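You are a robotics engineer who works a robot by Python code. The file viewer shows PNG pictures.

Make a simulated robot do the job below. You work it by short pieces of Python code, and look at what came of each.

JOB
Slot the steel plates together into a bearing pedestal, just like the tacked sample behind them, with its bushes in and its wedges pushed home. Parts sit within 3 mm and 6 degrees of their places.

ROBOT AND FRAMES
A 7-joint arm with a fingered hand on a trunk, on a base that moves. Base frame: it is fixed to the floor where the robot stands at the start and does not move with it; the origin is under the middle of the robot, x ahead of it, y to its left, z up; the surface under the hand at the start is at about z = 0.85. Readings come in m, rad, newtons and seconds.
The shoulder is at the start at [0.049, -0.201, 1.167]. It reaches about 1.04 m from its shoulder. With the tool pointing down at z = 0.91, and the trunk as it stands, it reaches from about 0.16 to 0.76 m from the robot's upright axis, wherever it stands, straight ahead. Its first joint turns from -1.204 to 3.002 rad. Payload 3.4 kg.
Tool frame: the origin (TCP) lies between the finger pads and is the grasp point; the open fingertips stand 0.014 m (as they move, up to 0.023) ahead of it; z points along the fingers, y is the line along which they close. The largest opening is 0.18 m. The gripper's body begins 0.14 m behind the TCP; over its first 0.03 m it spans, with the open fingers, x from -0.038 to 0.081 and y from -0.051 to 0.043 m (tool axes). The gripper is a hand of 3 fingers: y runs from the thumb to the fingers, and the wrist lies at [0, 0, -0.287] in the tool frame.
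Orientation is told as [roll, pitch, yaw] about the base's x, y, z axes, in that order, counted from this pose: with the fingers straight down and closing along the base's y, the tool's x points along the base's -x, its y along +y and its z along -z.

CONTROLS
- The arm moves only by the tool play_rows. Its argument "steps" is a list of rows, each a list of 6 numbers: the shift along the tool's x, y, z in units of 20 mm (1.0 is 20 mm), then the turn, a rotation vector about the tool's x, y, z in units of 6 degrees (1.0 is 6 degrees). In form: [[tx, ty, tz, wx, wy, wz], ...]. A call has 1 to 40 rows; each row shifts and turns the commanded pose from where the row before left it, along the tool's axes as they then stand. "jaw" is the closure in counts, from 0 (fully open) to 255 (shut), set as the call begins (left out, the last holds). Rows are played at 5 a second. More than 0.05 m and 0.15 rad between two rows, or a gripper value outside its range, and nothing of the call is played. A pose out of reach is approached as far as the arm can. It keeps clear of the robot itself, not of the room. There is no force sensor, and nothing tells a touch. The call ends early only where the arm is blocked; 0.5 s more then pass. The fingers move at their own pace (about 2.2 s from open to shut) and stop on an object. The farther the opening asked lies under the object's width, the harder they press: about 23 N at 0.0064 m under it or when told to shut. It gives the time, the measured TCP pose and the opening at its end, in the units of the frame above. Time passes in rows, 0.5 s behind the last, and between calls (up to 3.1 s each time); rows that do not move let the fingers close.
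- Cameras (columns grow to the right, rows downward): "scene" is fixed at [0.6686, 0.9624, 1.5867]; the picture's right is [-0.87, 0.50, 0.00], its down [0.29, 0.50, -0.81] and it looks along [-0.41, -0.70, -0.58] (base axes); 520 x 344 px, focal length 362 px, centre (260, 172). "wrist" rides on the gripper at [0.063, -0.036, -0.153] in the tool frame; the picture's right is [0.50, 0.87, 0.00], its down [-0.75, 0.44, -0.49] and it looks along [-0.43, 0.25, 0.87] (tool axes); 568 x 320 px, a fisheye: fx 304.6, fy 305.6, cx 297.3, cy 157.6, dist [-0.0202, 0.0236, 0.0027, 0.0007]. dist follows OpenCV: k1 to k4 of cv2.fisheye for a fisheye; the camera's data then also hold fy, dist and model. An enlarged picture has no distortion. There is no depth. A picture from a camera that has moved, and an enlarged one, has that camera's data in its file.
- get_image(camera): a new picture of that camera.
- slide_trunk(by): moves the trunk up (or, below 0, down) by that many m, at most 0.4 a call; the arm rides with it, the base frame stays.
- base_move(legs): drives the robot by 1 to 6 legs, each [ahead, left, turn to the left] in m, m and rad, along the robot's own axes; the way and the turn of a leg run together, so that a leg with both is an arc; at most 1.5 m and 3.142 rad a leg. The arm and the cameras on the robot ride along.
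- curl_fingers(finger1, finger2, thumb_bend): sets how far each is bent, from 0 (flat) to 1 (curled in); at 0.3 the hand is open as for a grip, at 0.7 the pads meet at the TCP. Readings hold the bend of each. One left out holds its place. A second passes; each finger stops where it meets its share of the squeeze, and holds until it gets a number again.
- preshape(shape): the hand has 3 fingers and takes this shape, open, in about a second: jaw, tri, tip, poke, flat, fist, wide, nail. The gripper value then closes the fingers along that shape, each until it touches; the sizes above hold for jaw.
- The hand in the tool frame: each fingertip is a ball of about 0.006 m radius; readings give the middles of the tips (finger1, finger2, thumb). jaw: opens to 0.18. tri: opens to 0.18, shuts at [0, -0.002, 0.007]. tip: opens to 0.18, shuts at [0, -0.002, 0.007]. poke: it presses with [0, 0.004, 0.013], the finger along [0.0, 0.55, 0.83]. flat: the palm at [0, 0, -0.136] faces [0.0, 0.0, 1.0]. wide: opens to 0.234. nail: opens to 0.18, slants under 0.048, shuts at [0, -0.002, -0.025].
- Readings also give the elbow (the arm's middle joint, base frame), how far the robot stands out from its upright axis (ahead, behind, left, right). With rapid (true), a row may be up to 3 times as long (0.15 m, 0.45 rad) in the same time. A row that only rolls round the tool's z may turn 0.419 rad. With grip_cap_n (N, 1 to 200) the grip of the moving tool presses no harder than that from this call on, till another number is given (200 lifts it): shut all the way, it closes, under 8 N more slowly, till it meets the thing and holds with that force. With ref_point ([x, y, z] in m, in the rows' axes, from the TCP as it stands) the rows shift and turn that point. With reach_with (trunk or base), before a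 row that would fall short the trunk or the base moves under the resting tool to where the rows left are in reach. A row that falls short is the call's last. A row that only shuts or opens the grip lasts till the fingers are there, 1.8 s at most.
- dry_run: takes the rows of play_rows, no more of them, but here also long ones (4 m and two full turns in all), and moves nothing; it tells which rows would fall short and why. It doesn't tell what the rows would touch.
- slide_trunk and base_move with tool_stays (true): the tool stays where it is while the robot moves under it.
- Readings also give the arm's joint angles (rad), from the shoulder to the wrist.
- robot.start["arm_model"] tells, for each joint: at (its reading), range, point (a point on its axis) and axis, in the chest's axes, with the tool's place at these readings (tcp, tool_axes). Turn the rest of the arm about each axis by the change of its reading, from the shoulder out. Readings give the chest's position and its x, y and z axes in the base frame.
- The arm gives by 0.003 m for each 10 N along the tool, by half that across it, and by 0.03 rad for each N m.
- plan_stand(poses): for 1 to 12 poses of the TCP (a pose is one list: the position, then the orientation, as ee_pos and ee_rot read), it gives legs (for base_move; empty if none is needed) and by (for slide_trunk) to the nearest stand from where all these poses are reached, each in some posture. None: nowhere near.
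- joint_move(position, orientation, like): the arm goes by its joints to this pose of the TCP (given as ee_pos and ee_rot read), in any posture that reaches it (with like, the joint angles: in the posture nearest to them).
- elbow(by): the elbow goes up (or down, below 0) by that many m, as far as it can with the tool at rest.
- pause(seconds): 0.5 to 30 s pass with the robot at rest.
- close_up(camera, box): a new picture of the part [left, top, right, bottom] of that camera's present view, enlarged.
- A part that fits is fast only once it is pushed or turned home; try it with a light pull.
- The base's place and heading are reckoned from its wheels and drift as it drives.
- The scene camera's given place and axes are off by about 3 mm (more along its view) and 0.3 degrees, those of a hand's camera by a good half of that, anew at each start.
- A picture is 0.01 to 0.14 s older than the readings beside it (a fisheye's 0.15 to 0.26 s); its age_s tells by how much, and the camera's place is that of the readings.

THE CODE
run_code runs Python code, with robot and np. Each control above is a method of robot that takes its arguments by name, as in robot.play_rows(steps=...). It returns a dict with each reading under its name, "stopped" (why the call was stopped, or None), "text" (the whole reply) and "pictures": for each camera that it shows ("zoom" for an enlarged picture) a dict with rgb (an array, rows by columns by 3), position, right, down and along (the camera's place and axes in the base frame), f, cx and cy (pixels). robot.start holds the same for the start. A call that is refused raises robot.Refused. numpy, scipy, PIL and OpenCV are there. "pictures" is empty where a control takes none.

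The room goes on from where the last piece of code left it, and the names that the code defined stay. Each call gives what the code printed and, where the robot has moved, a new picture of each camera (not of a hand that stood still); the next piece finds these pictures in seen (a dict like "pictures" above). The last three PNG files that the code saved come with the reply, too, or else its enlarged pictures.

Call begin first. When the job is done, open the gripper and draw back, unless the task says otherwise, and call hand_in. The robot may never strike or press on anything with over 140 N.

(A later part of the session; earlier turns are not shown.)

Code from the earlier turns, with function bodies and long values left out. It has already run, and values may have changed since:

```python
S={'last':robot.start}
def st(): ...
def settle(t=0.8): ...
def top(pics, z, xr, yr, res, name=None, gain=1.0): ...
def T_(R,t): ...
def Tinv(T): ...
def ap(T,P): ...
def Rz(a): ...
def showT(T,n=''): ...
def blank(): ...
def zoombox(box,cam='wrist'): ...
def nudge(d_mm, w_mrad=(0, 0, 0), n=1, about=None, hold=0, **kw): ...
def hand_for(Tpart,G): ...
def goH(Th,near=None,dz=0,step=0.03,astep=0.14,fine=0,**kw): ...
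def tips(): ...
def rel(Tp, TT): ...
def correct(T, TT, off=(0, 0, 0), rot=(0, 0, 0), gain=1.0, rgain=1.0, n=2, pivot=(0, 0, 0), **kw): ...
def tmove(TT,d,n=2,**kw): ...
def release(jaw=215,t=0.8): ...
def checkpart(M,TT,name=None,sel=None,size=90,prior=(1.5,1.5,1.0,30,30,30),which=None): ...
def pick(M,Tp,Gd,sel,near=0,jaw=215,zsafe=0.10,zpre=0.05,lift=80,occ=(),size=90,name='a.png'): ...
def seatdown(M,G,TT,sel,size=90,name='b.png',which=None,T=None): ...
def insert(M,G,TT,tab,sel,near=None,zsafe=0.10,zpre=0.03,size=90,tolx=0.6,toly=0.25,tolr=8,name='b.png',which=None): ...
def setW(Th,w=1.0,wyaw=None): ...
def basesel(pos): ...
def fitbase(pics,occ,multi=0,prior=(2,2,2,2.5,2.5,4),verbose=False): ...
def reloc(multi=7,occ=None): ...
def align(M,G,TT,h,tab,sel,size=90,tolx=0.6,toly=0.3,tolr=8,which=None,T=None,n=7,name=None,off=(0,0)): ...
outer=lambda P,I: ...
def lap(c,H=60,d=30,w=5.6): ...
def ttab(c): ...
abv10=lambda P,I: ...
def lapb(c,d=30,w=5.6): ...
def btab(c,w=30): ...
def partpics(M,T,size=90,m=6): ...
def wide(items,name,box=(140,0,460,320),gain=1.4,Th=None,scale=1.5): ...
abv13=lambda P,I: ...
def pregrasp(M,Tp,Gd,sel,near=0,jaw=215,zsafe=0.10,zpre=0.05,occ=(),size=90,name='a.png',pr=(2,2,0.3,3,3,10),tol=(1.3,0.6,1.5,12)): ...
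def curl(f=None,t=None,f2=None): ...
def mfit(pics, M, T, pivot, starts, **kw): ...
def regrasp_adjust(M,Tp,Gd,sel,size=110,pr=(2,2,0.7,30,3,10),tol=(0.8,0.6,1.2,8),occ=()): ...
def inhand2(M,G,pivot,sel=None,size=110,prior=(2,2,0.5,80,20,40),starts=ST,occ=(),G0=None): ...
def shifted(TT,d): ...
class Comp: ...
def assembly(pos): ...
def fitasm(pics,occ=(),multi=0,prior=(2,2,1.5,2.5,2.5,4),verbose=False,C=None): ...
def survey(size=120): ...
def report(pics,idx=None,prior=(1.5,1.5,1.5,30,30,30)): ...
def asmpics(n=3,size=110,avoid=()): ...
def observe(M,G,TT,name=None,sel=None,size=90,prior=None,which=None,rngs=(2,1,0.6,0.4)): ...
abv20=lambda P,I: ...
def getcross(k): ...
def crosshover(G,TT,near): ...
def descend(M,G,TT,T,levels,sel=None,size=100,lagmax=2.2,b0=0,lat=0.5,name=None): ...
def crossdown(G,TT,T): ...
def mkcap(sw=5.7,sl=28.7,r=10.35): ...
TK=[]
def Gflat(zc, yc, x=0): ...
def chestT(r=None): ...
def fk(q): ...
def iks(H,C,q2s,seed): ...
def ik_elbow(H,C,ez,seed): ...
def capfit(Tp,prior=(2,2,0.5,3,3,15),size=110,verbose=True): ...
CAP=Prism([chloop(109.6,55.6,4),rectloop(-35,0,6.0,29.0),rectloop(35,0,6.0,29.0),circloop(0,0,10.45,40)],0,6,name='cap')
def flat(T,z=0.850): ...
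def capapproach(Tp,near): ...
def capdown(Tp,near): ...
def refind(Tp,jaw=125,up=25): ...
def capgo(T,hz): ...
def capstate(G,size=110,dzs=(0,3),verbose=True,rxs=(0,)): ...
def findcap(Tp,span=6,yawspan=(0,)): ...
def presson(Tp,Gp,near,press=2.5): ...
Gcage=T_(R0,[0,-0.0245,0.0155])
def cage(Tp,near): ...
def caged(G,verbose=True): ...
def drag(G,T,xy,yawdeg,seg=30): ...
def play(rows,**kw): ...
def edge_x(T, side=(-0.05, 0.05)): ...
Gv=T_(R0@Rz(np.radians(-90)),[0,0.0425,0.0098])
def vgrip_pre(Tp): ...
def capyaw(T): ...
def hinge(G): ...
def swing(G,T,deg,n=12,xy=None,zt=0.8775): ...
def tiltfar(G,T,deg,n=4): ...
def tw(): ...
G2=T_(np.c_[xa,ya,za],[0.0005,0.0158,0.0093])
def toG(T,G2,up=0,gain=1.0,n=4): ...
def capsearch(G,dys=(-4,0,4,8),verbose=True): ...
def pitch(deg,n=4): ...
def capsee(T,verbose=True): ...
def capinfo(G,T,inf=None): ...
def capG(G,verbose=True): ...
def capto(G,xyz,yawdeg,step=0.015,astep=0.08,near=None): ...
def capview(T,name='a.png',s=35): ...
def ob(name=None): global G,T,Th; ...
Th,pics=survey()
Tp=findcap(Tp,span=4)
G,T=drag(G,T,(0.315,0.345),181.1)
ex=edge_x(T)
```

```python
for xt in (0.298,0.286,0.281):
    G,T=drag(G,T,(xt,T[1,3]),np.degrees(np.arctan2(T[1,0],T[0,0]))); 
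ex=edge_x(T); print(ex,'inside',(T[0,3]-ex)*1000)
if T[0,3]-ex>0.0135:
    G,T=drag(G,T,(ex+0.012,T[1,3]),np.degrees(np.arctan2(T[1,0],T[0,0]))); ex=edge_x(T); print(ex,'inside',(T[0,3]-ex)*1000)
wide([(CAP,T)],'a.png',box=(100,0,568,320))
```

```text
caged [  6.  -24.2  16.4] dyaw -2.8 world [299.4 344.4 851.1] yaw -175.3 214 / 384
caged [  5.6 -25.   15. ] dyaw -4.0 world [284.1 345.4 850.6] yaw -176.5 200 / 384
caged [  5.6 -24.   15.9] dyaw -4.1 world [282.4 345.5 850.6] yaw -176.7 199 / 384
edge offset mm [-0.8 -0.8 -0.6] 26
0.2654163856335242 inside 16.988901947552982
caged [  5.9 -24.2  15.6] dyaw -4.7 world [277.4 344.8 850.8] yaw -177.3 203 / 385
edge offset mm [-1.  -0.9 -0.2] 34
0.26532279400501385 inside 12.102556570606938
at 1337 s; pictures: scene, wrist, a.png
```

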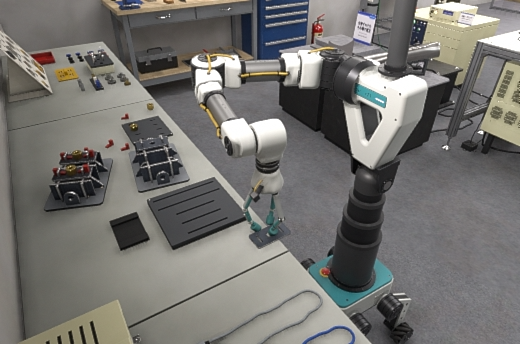

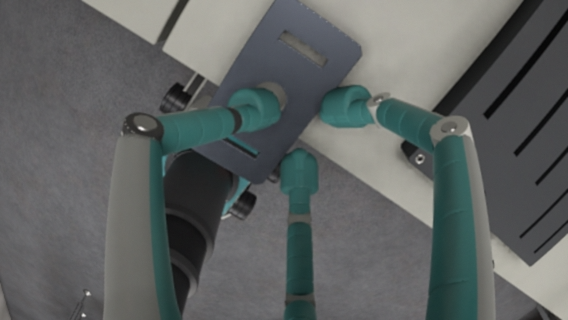

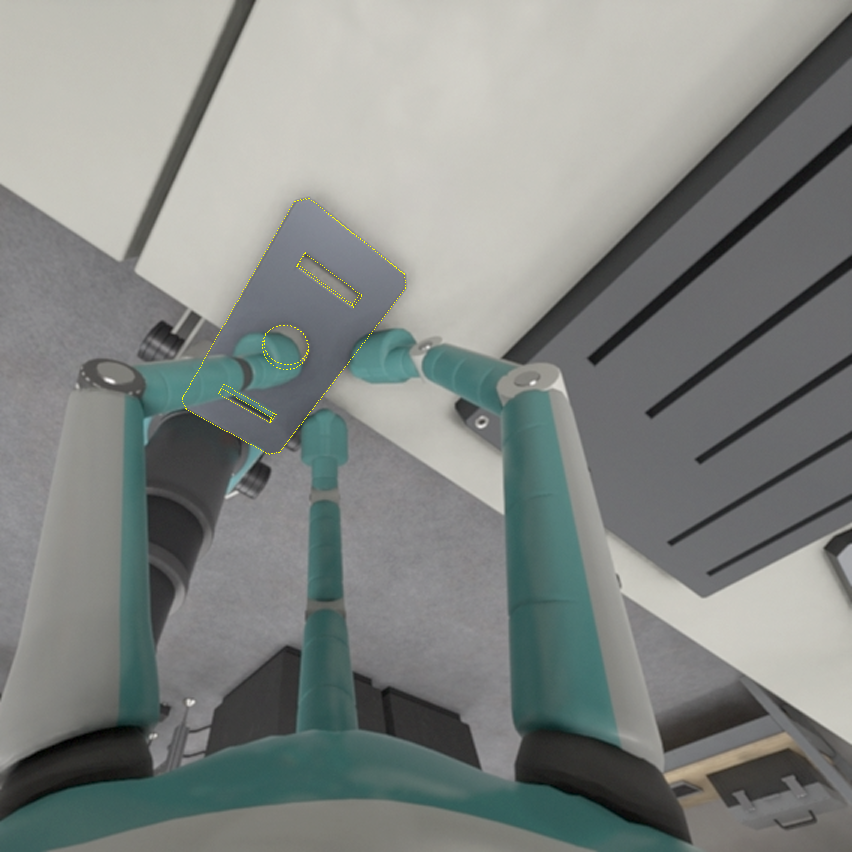

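```python
nudge([3,0,0.5],n=2); nudge([0,0,8],n=3); nudge([0,0,35],n=3); settle(0.6)
Tp=findcap(flat(T),span=2); Gv[2,3]=0.009
T,G=vgrip_pre(Tp); wide([(CAP,T)],'a.png',box=(100,0,568,320))
```

```text
found 246 / 389  t [278.66 344.68 850.45] rpy deg [  -0.     -0.   -177.61]
curl 0.543 0.63 [0.54, 0.54, 0.63] None w 0.0409 tips [[36.0, 21.0, 8.1], [-37.4, 20.9, 8.3], [-0.1, -22.6, 8.3]]
pos [0.2383, 0.3438, 0.8848] rot [0.002, 0.0, -1.533] w 0.0409 t 1347.5 q [1.696, 0.394, -1.651, 1.988, -1.562, 1.497, -1.585]
[0.2759, -0.0044, 1.2004]
cap inl 594 / 807 / 931 rms 0.083 dx [-0.38 -0.32 -0.13 -1.66  1.44  2.85] sd [0.05 0.05 0.14 2.02 1.79 0.78]
[ 0.7 42.1 21.3] [-2. -0.  2.] [278.2 343.3 850.3] [0.2379, 0.3416, 0.8711]
[ 0.2 42.3 15. ] [-1. -0.  1.] [278.2 344.6 849.4] [0.2372, 0.3427, 0.8646]
[ 0.5 43.  11.2] [-2.  1.  2.] [278.2 344.3 850.2] [0.2365, 0.3423, 0.8617]
[-0.1 43.   8.2] [-2.  2.  2.] [277.7 344.3 849.6] [0.2355, 0.3433, 0.8579]
[-0.4 41.9  9.2] [-7.  5.  2.] [277.6 344.4 850.3] [0.2366, 0.3444, 0.8599]
w 0.0409 tips [[36.0, 21.0, 8.1], [-37.4, 20.9, 8.3], [-0.1, -22.6, 8.3]]
at 1356 s; pictures: scene, wrist, a.png
```

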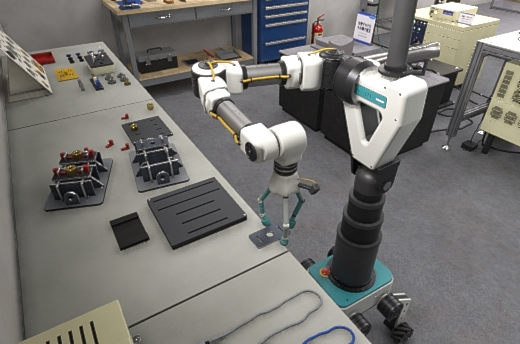

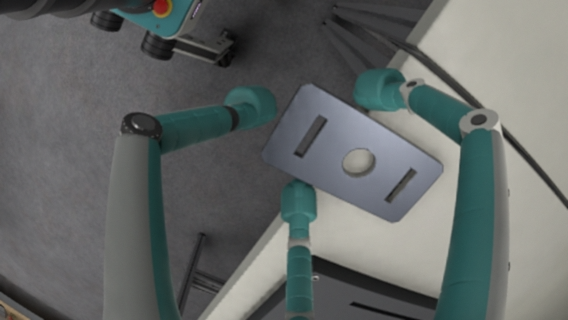

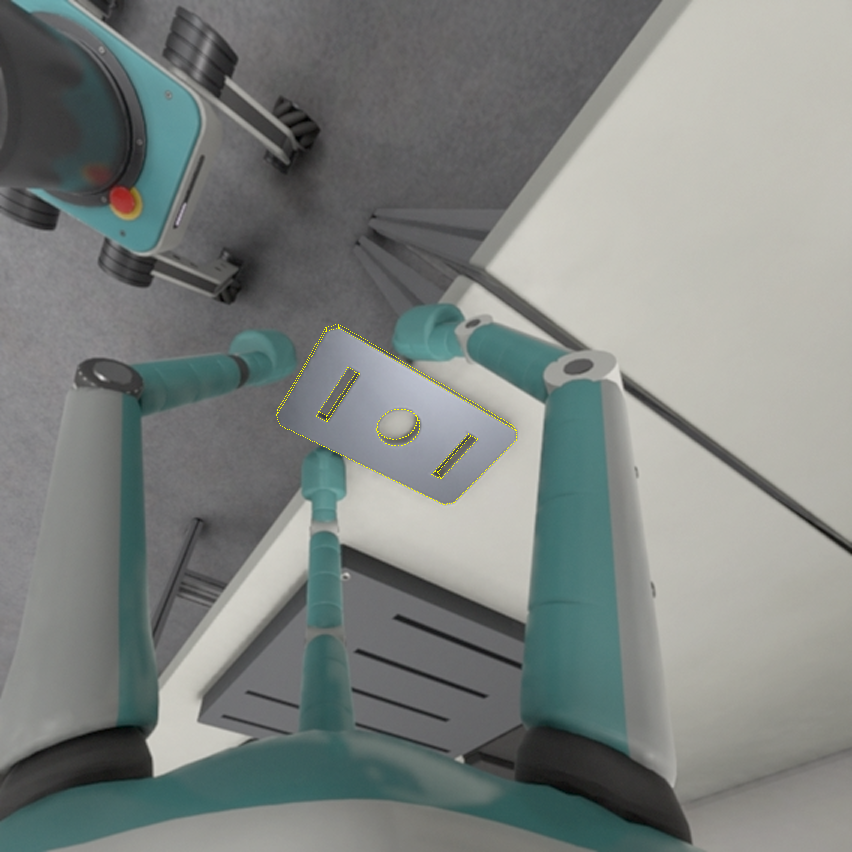

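```python
curl(0.555,0.645); curl(0.60,0.668); G,T=capsearch(G,(0,3,6)); capinfo(G,T)
for i in range(3):
    nudge([0,0,1.8],n=2); settle(0.6); G,T=capsee(T_(np.eye(3),[0,0,0.001])@T)
wide([(CAP,T)],'a.png',box=(100,0,568,320))
```

```text
curl 0.555 0.645 [0.55, 0.55, 0.64] None w 0.0388 tips [[34.9, 20.5, 7.6], [-35.3, 19.9, 8.2], [-0.4, -19.8, 7.7]]
curl 0.6 0.668 [0.56, 0.56, 0.66] None w 0.0312 tips [[31.6, 20.3, 9.6], [-31.5, 21.2, 9.1], [-0.5, -14.8, 6.8]]
cap in hand [ 0.2 45.1  8.9] [ -9. -17.   9.] [  -0.3    0.2 -177. ] wz 850.3 far z 850.5 388 / 531 w 0.0312 tips [[31.6, 20.3, 9.6], [-31.5, 21.2, 9.1], [-0.5, -14.8, 6.8]]
cap [280.8 345.2 850.3] [  -0.3    0.2 -177. ] far z 850.5 tips in cap [[24.5, -31.6, -0.9], [24.2, 31.5, 0.2], [59.9, 0.2, 2.4]] 
cap [282.  345.3 850.3] [  -0.3   -0.4 -176.8] far z 849.9 tips in cap [[24.7, -31.4, -0.4], [24.7, 31.7, 0.6], [58.1, -0.1, 2.5]] 475/653
cap [282.2 345.3 851.5] [  -0.3   -1.2 -176.8] far z 850.4 tips in cap [[24.8, -31.4, -0.3], [24.7, 31.7, 0.8], [58.2, -0.7, 3.2]] 463/653
cap [283.3 345.  852.9] [  -0.3   -2.8 -176.8] far z 850.2 tips in cap [[25.5, -31.3, -0.1], [24.4, 32.5, 1.6], [58.6, -0.5, 1.9]] 451/652
at 1363 s; pictures: scene, wrist, a.png
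```

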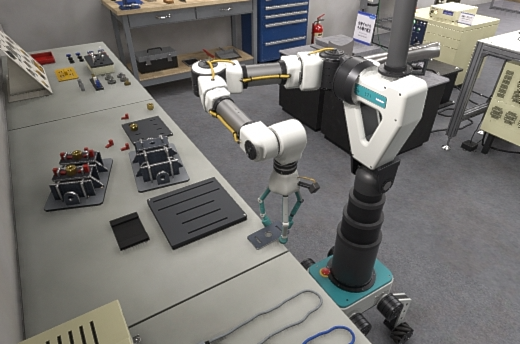

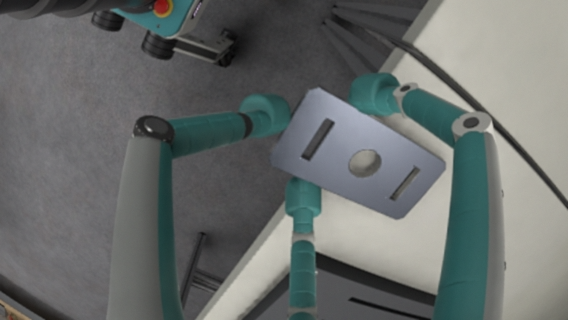

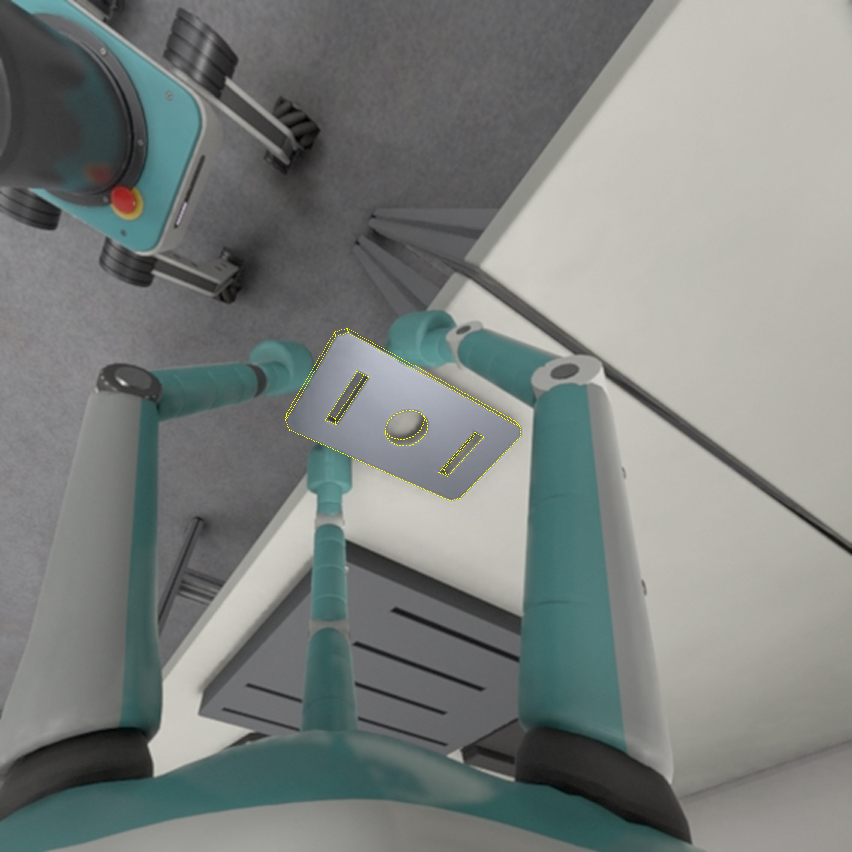

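```python
def tipz(G): return (ap(Tinv(G),np.array(S['last']['fingertips']))*1000)[:2,2].max()
def tilt_of(T): return np.degrees(np.arcsin(T[2,0]))
while tilt_of(T)<10.5:
    nudge([0.2,0,2.2],n=2); settle(0.6); G,T=capsee(T_(np.eye(3),[0,0,0.001])@T)
    if tipz(G)>5: print('slipping'); break
st(); tips(); wide([(CAP,T)],'a.png',box=(100,0,568,320))
```

```text
cap [282.9 346.  853.6] [  -0.3   -3.7 -176.5] far z 850.1 tips in cap [[25.5, -31.3, 0.2], [24.7, 32.5, 1.9], [58.7, -0.6, 1.7]] 444/650
cap [283.2 345.9 855.9] [   0.1   -5.3 -176.4] far z 850.8 tips in cap [[25.5, -30.8, 0.0], [24.8, 33.0, 1.2], [58.7, -0.1, 0.4]] 490/651
cap [284.5 345.5 857.6] [   0.2   -6.8 -176.6] far z 851.1 tips in cap [[25.9, -30.9, 0.4], [25.0, 32.9, 1.7], [58.0, 0.1, 0.4]] 482/650
cap [285.  346.2 858.9] [   0.3   -8.7 -176.7] far z 850.6 tips in cap [[26.7, -30.9, 1.1], [25.9, 32.9, 2.3], [58.8, 0.1, -0.0]] 484/650
cap [285.6 345.6 859.1] [   0.2   -9.6 -176.4] far z 850.0 tips in cap [[26.8, -30.8, 1.3], [26.2, 33.0, 2.5], [58.9, 0.0, -0.4]] 470/650
cap [285.2 346.3 861.2] [   0.1  -10.8 -176.6] far z 850.8 tips in cap [[27.2, -30.9, 1.5], [27.4, 32.7, 2.0], [57.9, 0.7, -0.4]] 485/650
pos [0.2391, 0.344, 0.878] rot [-0.005, -0.003, -1.526] w 0.0294 t 1370.7 q [1.681, 0.391, -1.656, 1.976, -1.571, 1.497, -1.599]
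w 0.0294 tips [[31.6, 20.3, 9.6], [-32.0, 21.2, 9.2], [-0.5, -9.8, 5.9]]
at 1371 s; pictures: scene, wrist, a.png
```

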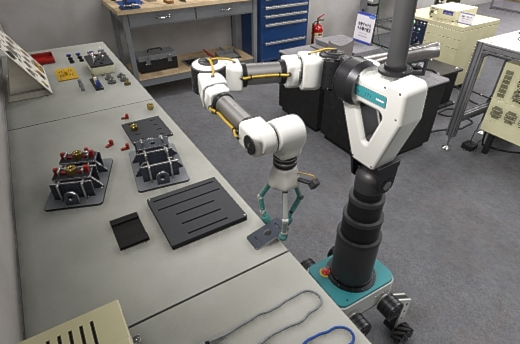

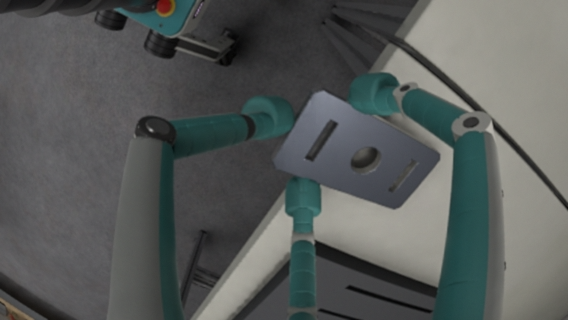

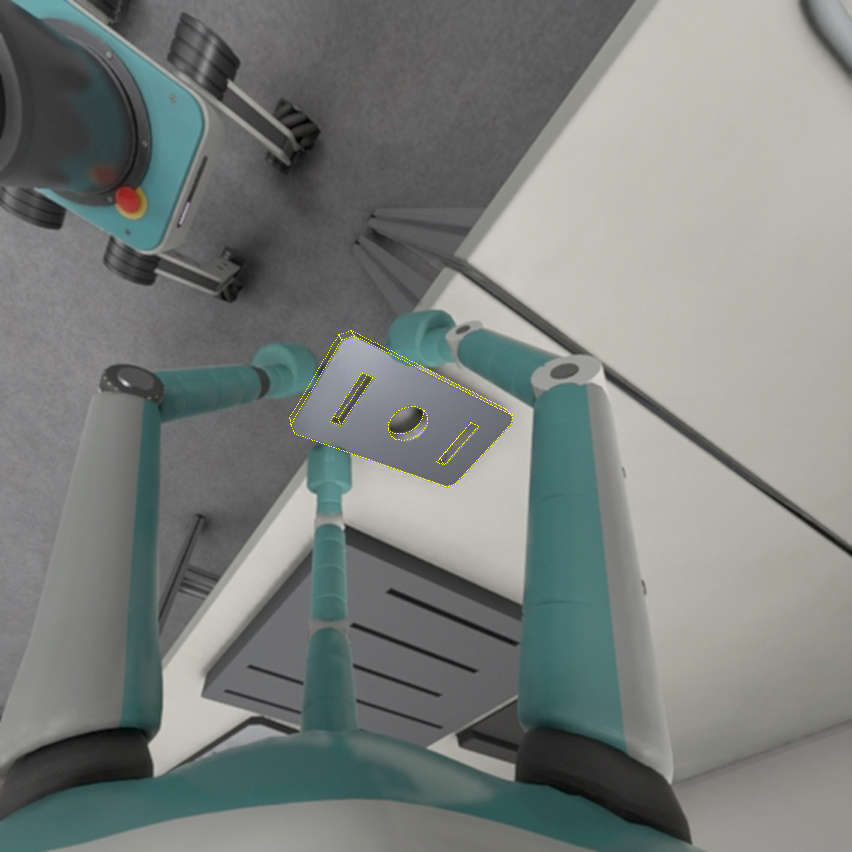

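```python
def capG2(G):
    G=capstate(G,dzs=(-1.5,1.5),verbose=False); T=S['capT']; capinfo(G,T); return G,T
for dx in (30,35,35):
    nudge([dx,0,np.clip((0.8775-S['last']['ee_pos'][2])*1000,-1,1)],n=8); settle(0.6); G,T=capG2(G)
    if tipz(G)>5.3: raise RuntimeError('slip')
tips(); print(S['yaw'])
y0=np.degrees(np.arctan2(T[1,0],T[0,0]))%360; stepd=(-88.8-y0)/6; print(y0,stepd)
def swing2(G,T,deg,xy=(0.387,0.347)):
    d=[0,0,np.clip((0.8775-S['last']['ee_pos'][2])*1000,-1,1)]
    d[:2]=np.clip((np.array(xy)-T[:2,3])*1000,-10,10)
    nudge(d,[0,0,np.radians(deg)*1000],n=12,about=T[:3,3]); S['yaw']+=deg; settle(0.6)
    G,T=capG2(G)
    if tipz(G)>5.3: raise RuntimeError('slip')
    return G,T
for i in range(3): G,T=swing2(G,T,stepd)
st(); wide([(CAP,T)],'a.png',box=(100,0,568,320))
```

```text
cap [315.5 344.1 861.5] [   0.2  -11.2 -176.3] far z 850.8 tips in cap [[27.2, -30.7, 1.2], [28.2, 33.0, 2.3], [58.1, 0.7, -0.9]] 
cap [350.2 345.4 860.8] [   0.1  -11.7 -176.6] far z 849.7 tips in cap [[27.3, -30.7, 1.2], [28.5, 32.8, 1.6], [58.0, 0.8, -1.1]] 
cap [387.  345.5 862.7] [   0.2  -12.3 -176.4] far z 850.9 tips in cap [[27.2, -30.7, 1.5], [28.7, 32.9, 1.6], [58.1, 0.7, -1.3]] 
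w 0.0293 tips [[31.6, 20.3, 9.6], [-32.0, 20.2, 9.1], [-0.5, -9.8, 5.9]]
272.49667713589866
183.633628407906 -45.405604734651
cap [385.6 347.5 861.7] [  0.2 -11.1 139.2] far z 851.0 tips in cap [[27.7, -30.7, 2.0], [28.0, 31.8, 1.6], [58.5, 0.5, -0.9]] 
cap [388.6 345.5 860.7] [  0.1 -11.3  94.5] far z 849.9 tips in cap [[28.0, -31.8, 1.2], [28.5, 31.9, 1.8], [58.6, 0.3, -0.7]] 
cap [386.5 348.6 861.4] [ -0.  -11.5  49.2] far z 850.4 tips in cap [[28.0, -31.7, 1.2], [28.6, 31.9, 1.5], [58.8, 0.3, -0.8]] 
pos [0.4192, 0.3859, 0.8784] rot [-0.007, 0.004, 2.383] w 0.0288 t 1389.3 q [1.67, 0.232, -1.656, 1.354, -1.541, 1.492, 0.311]
at 1389 s; pictures: scene, wrist, a.png
```

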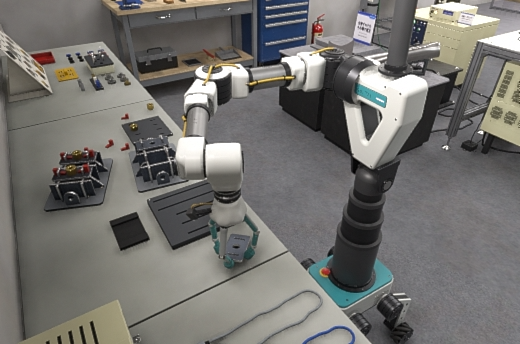

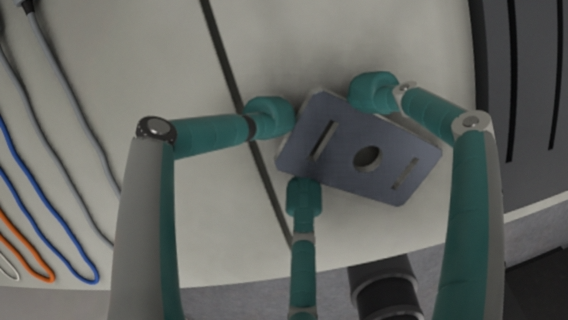

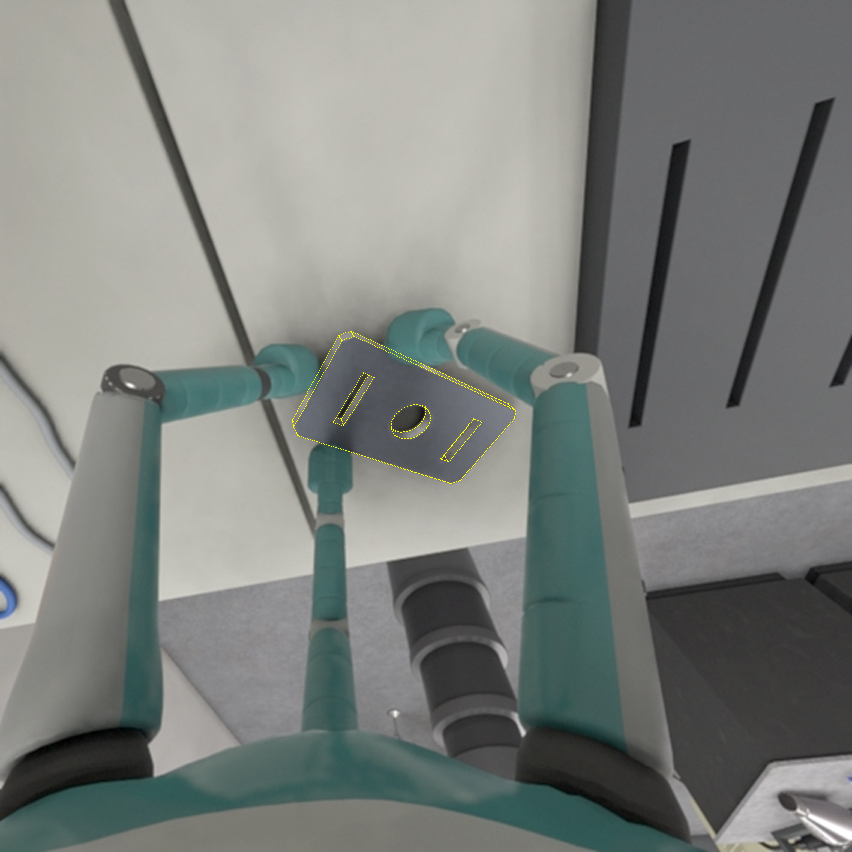

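```python
y0=np.degrees(np.arctan2(T[1,0],T[0,0])); stepd=(-88.8-y0)/3
for i in range(3): G,T=swing2(G,T,stepd,xy=(0.387,0.350))
st(); print(S['last']['elbow'])
def tiltfar(G,T,deg,n=4):
    ax=T[:3,1].copy(); ax[2]=0; ax/=np.linalg.norm(ax)
    nudge([0,0,0],-ax*np.radians(deg)*1000,n=n,about=ap(T,[-0.055,0,0])); settle(0.6)
    G,T=capG2(G); tw(); return G,T
dd=(16.3-tilt_of(T))/2
for i in range(2): G,T=tiltfar(G,T,dd)
pics=[zoombox([100,0,420,320])]
top(pics,0.870,(0.29,0.50),(0.20,0.42),0.0003,'b.png',gain=1.3)
```

```text
cap [385.4 349.6 860.7] [ -0.2 -10.6   3.6] far z 850.6 tips in cap [[28.5, -31.9, 2.6], [29.6, 31.7, 3.1], [59.5, -0.2, 0.8]] 
cap [389.4 348.1 860.1] [ -0.3 -10.4 -41.8] far z 850.2 tips in cap [[27.9, -30.6, 3.3], [28.3, 32.4, 3.1], [62.4, -1.5, -2.8]] 
cap [388.2 349.3 861.9] [ -0.1 -11.3 -87.9] far z 851.2 tips in cap [[27.9, -30.6, 3.3], [28.5, 32.4, 3.2], [62.3, -1.5, -3.3]] 
pos [0.3894, 0.304, 0.878] rot [0.003, 0.001, -0.026] w 0.0315 t 1400.0 q [1.712, 0.45, -1.712, 1.59, -1.518, 1.456, 2.733]
[0.2692, -0.0281, 1.2069]
cap [387.4 349.7 863.5] [ -0.1 -13.8 -88.2] far z 850.4 tips in cap [[28.2, -30.6, 3.2], [28.2, 32.4, 3.2], [62.4, -1.2, -3.4]] 
tips world [[357.6, 322.2, 873.4], [420.6, 324.0, 873.3], [388.0, 288.3, 875.1]] end [389.  296.3 876.6]
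cap [388.5 350.6 866.2] [ -0.  -16.1 -88.3] far z 850.9 tips in cap [[28.2, -30.7, 3.3], [28.2, 32.3, 3.3], [62.4, -1.2, -3.2]] 
tips world [[358.6, 323.5, 877.2], [421.6, 325.4, 877.1], [389.1, 289.7, 880.4]] end [390.1 297.8 881.4]
at 1404 s; pictures: scene, wrist, b.png
```

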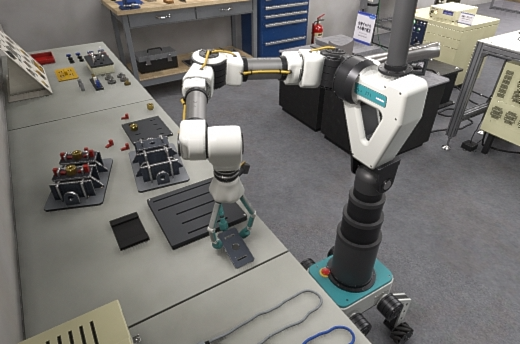

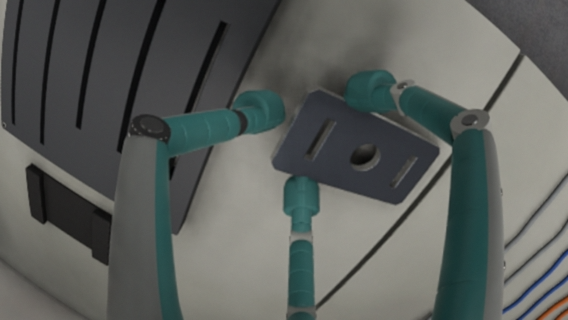

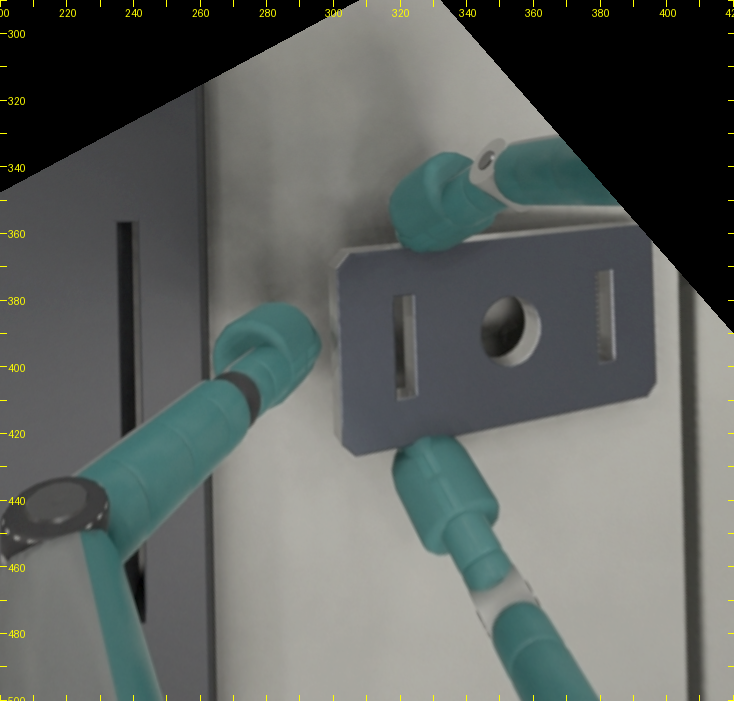

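```python
nudge([0,-28,0.3],n=8); settle(0.6); G,T=capG2(G); tp=tw()
assert tipz(G)<5.3 and tp[2,2]>0.8785
nudge([0,(0.2415-ap(T,[0.055,0,0])[1])*1000,0],n=8); settle(0.6); G,T=capG2(G); tp=tw()
nudge([0,0,-(tp[2,2]-0.8778)*1000],n=3); settle(0.6); G,T=capG2(G); tp=tw()
wide([(CAP,T)],'a.png',box=(100,0,568,320))
```

```text
cap [388.2 323.1 867.3] [ -0.2 -17.1 -89. ] far z 851.1 tips in cap [[27.8, -30.9, 3.2], [28.0, 32.4, 3.3], [62.5, -0.7, -4.0]] 
tips world [[357.8, 296.9, 878.6], [421.0, 297.8, 878.5], [388.5, 262.2, 881.8]] end [389.1 270.5 883.5]
cap [388.8 294.6 866.2] [ -0.  -16.7 -89.2] far z 850.4 tips in cap [[28.0, -30.9, 3.4], [28.0, 32.3, 3.3], [62.6, -0.7, -3.7]] 
tips world [[358.2, 268.3, 877.5], [421.5, 269.2, 877.4], [389.0, 233.6, 880.7]] end [389.5 241.9 882. ]
cap [389.4 293.8 864.3] [  0.1 -15.1 -89.6] far z 850.0 tips in cap [[27.9, -31.0, 3.4], [27.5, 32.3, 3.2], [62.5, -0.6, -2.7]] 
tips world [[358.6, 267.5, 874.8], [421.8, 268.3, 874.6], [389.3, 232.7, 878.0]] end [389.8 240.7 878.6]
at 1411 s; pictures: scene, wrist, a.png
```

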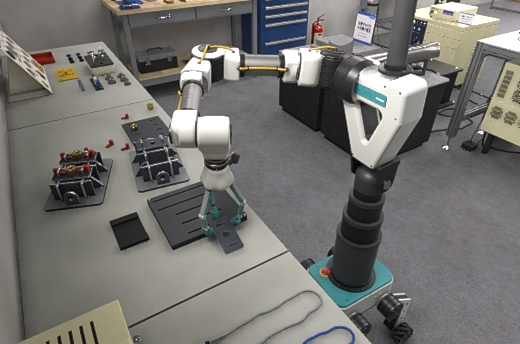

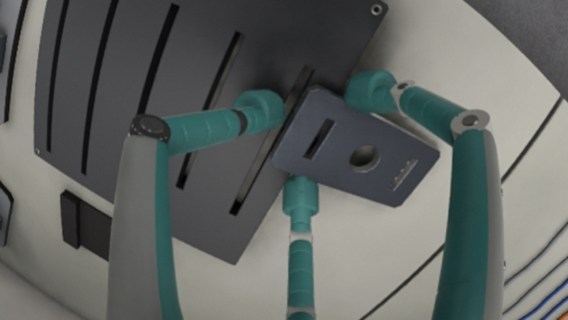

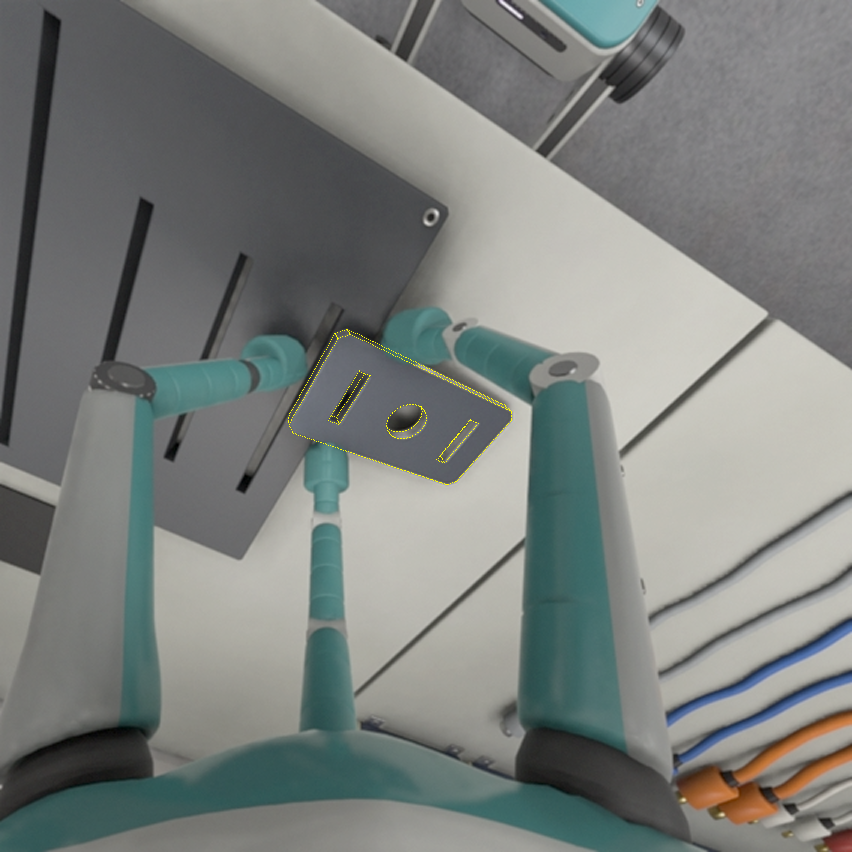

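```python
curl(t=0.60); pitch(5,n=2); nudge([0,0.5,-2.2],n=2); settle(0.6); G,T=capsee(T); tw()
curl(0.52,0.49); settle(0.5); G,T=capsee(T)
G,T=toG(T,G2,5); G,T=toG(T,G2,1.0); st()
wide([(CAP,T)],'a.png',box=(100,0,568,320))
```

```text
curl None 0.6 [0.56, 0.56, 0.6] None w 0.0413 tips [[31.8, 18.1, 7.7], [-31.4, 20.6, 8.0], [-0.3, -29.2, 6.9]]
cap [389.8 294.9 862.9] [  0.2 -13.7 -89.4] far z 849.9 tips in cap [[27.9, -30.9, 3.5], [27.7, 32.3, 2.9], [76.3, -0.6, 0.7]] 480/650
tips world [[359.1, 268.2, 872.7], [422.3, 269.1, 872.4], [390.0, 220.9, 881.6]] end [390.4 241.4 875.9]
curl 0.52 0.49 [0.52, 0.52, 0.49] None w 0.0718 tips [[40.3, 22.7, 7.8], [-41.4, 24.3, 7.8], [-0.2, -52.8, 7.5]]
cap [389.6 295.4 861.7] [  0.4 -11.6 -89.5] far z 850.6 tips in cap [[23.8, -39.9, 5.5], [25.0, 41.8, 5.0], [100.6, -2.0, 2.8]] 468/652
G [ 0.3 17.6 15.7] [-3. 11.  4.] 565 / 724  t [389.64 295.64 860.11] rpy deg [ -0.01 -11.13 -89.44]
tips world [[349.6, 302.1, 866.5], [431.3, 304.2, 866.5], [390.5, 228.9, 883.9]] end [390.2 241.7 870.7]
G [ 0.8 16.1 10.7] [-0. -1. -2.] 608 / 724  t [390.02 296.56 860.96] rpy deg [  0.04 -11.04 -89.31]
tips world [[350.4, 303.0, 862.4], [432.1, 305.8, 862.1], [391.9, 229.9, 878.6]] end [390.7 242.6 871.5]
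pos [0.393, 0.2834, 0.8743] rot [-0.213, 0.001, 0.016] w 0.0718 t 1420.8 q [1.775, 0.34, -1.792, 1.529, -1.538, 1.592, 2.73]
at 1421 s; pictures: scene, wrist, a.png
```

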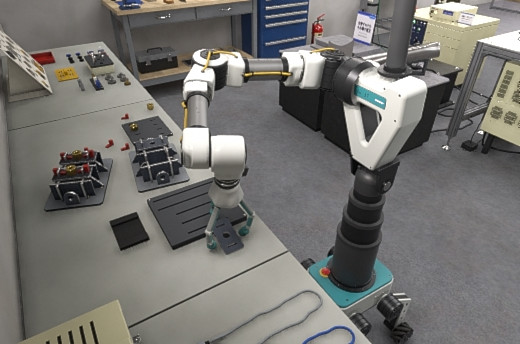

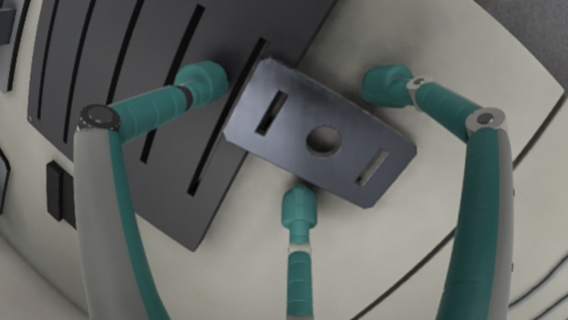

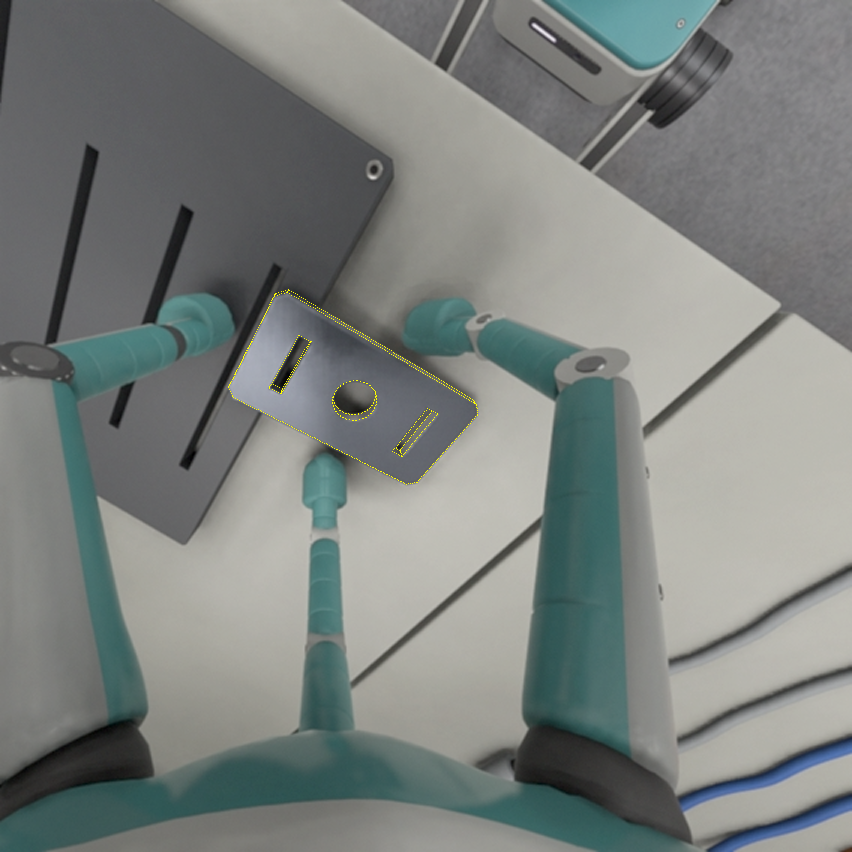

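```python
G3=G2.copy(); G3[:3,3]=[0.0003,0.0245,0.0092]
G,T=toG(T,G3,0.3)
curl(0.548); curl(0.605); settle(0.5); G,T=capsee(T)
nudge([0,0,1.5],n=2); settle(0.6); G,T=capsee(T); tips(); blank()
```

```text
G [ 0.3 23.8  9.2] [ 7. -3. -3.] 642 / 766  t [388.94 296.05 859.79] rpy deg [  0.41 -11.2  -89.35]
tips world [[348.9, 294.7, 861.4], [430.6, 297.5, 861.1], [390.5, 221.6, 877.7]] end [389.6 242.1 870.5]
curl 0.548 None [0.54, 0.54, 0.49] None w 0.0684 tips [[37.1, 20.8, 6.9], [-37.4, 22.4, 7.3], [-0.2, -52.8, 7.5]]
curl 0.605 None [0.57, 0.56, 0.49] None w 0.0611 tips [[32.6, 16.3, 8.3], [-32.7, 15.6, 8.0], [-0.2, -52.8, 7.5]]
cap [389.5 293.9 860. ] [  0.4 -11.3 -88.7] far z 849.2 tips in cap [[4.6, -33.0, 1.7], [5.8, 32.3, 1.5], [73.9, -0.7, 3.3]] 495/657
cap [389.5 292.  860.4] [  0.3 -11.7 -89. ] far z 849.2 tips in cap [[4.4, -33.1, 2.5], [5.4, 32.2, 2.4], [73.7, -0.5, 3.8]] 492/657
w 0.0611 tips [[32.6, 16.3, 8.3], [-32.7, 15.6, 8.0], [-0.2, -52.8, 7.5]]
at 1428 s; pictures: scene, wrist, blank.png
```

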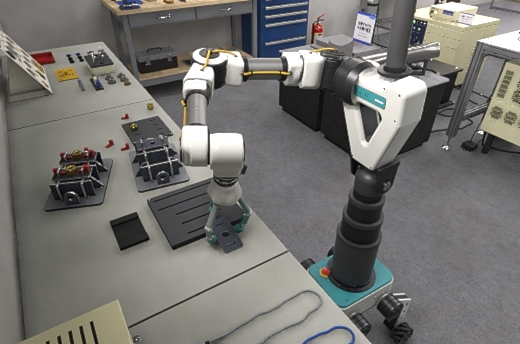

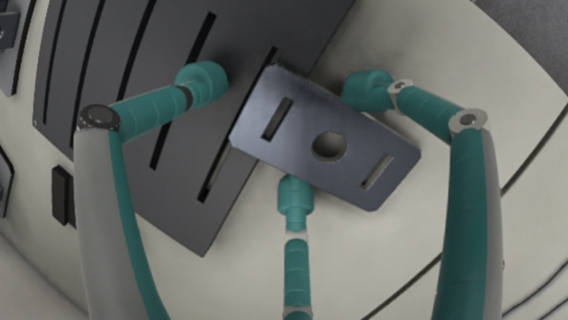

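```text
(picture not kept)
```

```python
pitch(7); G,T=capsee(T); pitch(7); G,T=capsee(T)
tp=ap(Tinv(G),np.array(S['last']['fingertips']))*1000; f=tp[:2].mean(0); u=(tp[2]-f)/np.linalg.norm(tp[2]-f); s=(50.5-f[0])/u[0]; zt=f[2]+s*u[2]; r=s-np.mean([p[1] for p in S['last']['fingertips'][:2]])*1000
print('thumb z over cap bottom',zt,'r',r,'bend',0.6-(r-29.3)/226)
assert zt>14
curl(t=round(0.6-(r-29.3)/226,3)); G,T=capsee(T)
for i in range(4):
    nudge([0,0,2],n=2); settle(0.6); G,T=capsee(T_(np.eye(3),[0,0,0.0015])@T)
wide([(CAP,T)],'a.png',box=(100,0,568,320))
```

```text
cap [390.7 291.8 862.3] [ -0.  -12.7 -89. ] far z 850.3 tips in cap [[4.0, -32.9, 1.6], [4.4, 32.7, 1.3], [72.7, -0.4, 10.4]] 514/643
cap [389.6 292.3 862.1] [ -0.2 -13.1 -89.4] far z 849.7 tips in cap [[4.5, -32.9, 1.6], [4.5, 32.7, 1.5], [71.5, -0.1, 18.4]] 468/619
thumb z over cap bottom 13.112453140770544 r 31.16870882042815 bend 0.5917313769007604
Traceback (most recent call last):
  File "code159", line 4, in <module>
    assert zt>14
           ^^^^^
AssertionError
at 1432 s; pictures: scene, wrist, 4465_zoom.png, 4466_zoom.png, 4467_zoom.png
```

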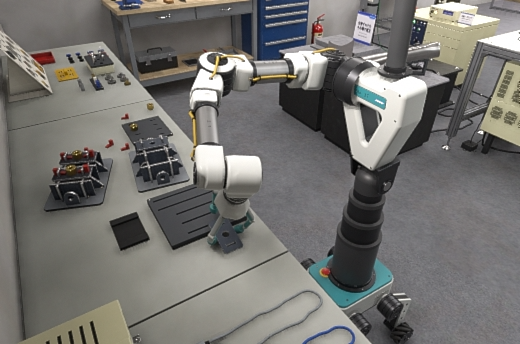

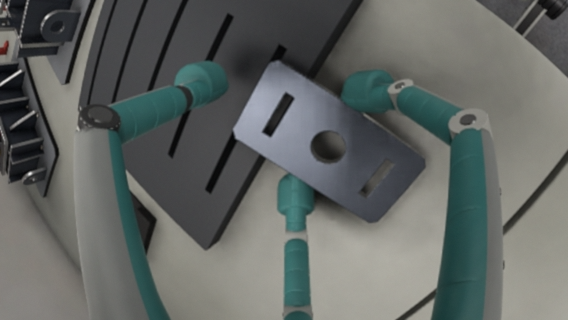

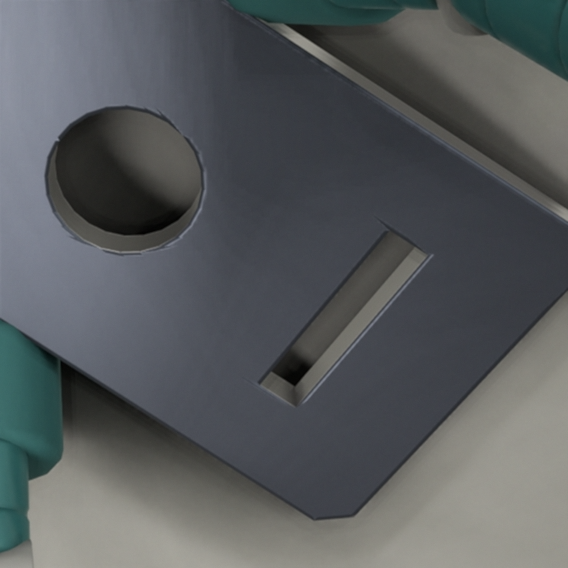

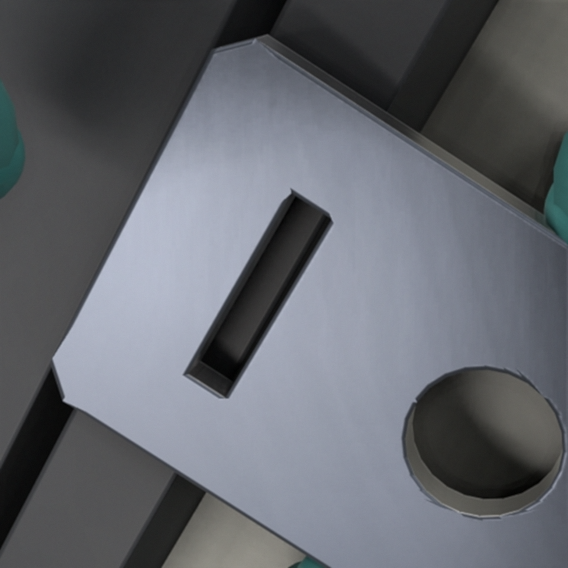

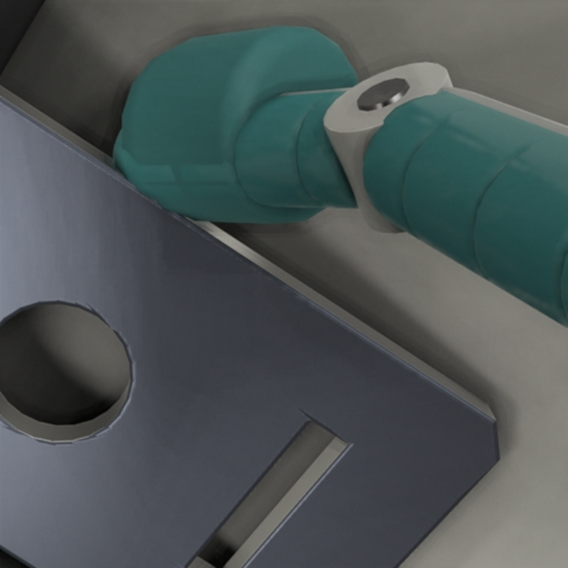

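```python
pitch(2.5,n=2); G,T=capsee(T)
tp=ap(Tinv(G),np.array(S['last']['fingertips']))*1000; f=tp[:2].mean(0); u=(tp[2]-f)/np.linalg.norm(tp[2]-f); s=(50.3-f[0])/u[0]; zt=f[2]+s*u[2]; r=s-np.mean([p[1] for p in S['last']['fingertips'][:2]])*1000
print('thumb z over cap bottom',zt,'r',r,'bend',0.6-(r-29.3)/226)
assert zt>14
curl(t=round(0.6-(r-29.3)/226,3)); G,T=capsee(T)
for i in range(4):
    nudge([0,0,2],n=2); settle(0.6); G,T=capsee(T_(np.eye(3),[0,0,0.0015])@T)
wide([(CAP,T)],'a.png',box=(100,0,568,320))
```

```text
cap [389.7 291.4 861.6] [ -0.3 -12.8 -89.5] far z 849.4 tips in cap [[4.7, -32.9, 1.4], [4.7, 32.7, 1.6], [70.9, -0.1, 21.4]] 482/620
thumb z over cap bottom 15.241354976078872 r 31.343704359010346 bend 0.5909570603583613
curl None 0.591 [0.57, 0.56, 0.59] None w 0.0422 tips [[32.6, 16.3, 8.3], [-33.0, 16.2, 8.9], [0.4, -32.5, 6.8]]
cap [389.6 291.5 861.7] [ -0.4 -12.8 -89.5] far z 849.4 tips in cap [[4.8, -32.9, 1.4], [4.8, 32.7, 1.5], [51.2, -0.7, 16.5]] 484/620
cap [389.3 292.1 864. ] [  0.1 -13.9 -89.4] far z 850.7 tips in cap [[4.5, -33.0, 1.7], [4.5, 32.6, 1.4], [51.2, -0.7, 15.6]] 436/619
cap [389.6 292.4 864.7] [  0.1 -15.4 -89.1] far z 850.1 tips in cap [[4.4, -33.0, 2.0], [4.8, 32.6, 1.6], [51.7, -0.9, 14.7]] 465/619
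cap [389.9 291.8 867.2] [  0.  -16.7 -89.3] far z 851.4 tips in cap [[5.3, -31.4, 2.4], [4.9, 32.6, 1.9], [52.1, -0.9, 13.9]] 459/621
cap [388.5 291.8 870.1] [ -0.1 -16.7 -89.3] far z 854.4 tips in cap [[5.3, -31.4, 2.2], [4.9, 32.6, 1.9], [52.0, -0.9, 13.8]] 455/621
at 1440 s; pictures: scene, wrist, a.png
```

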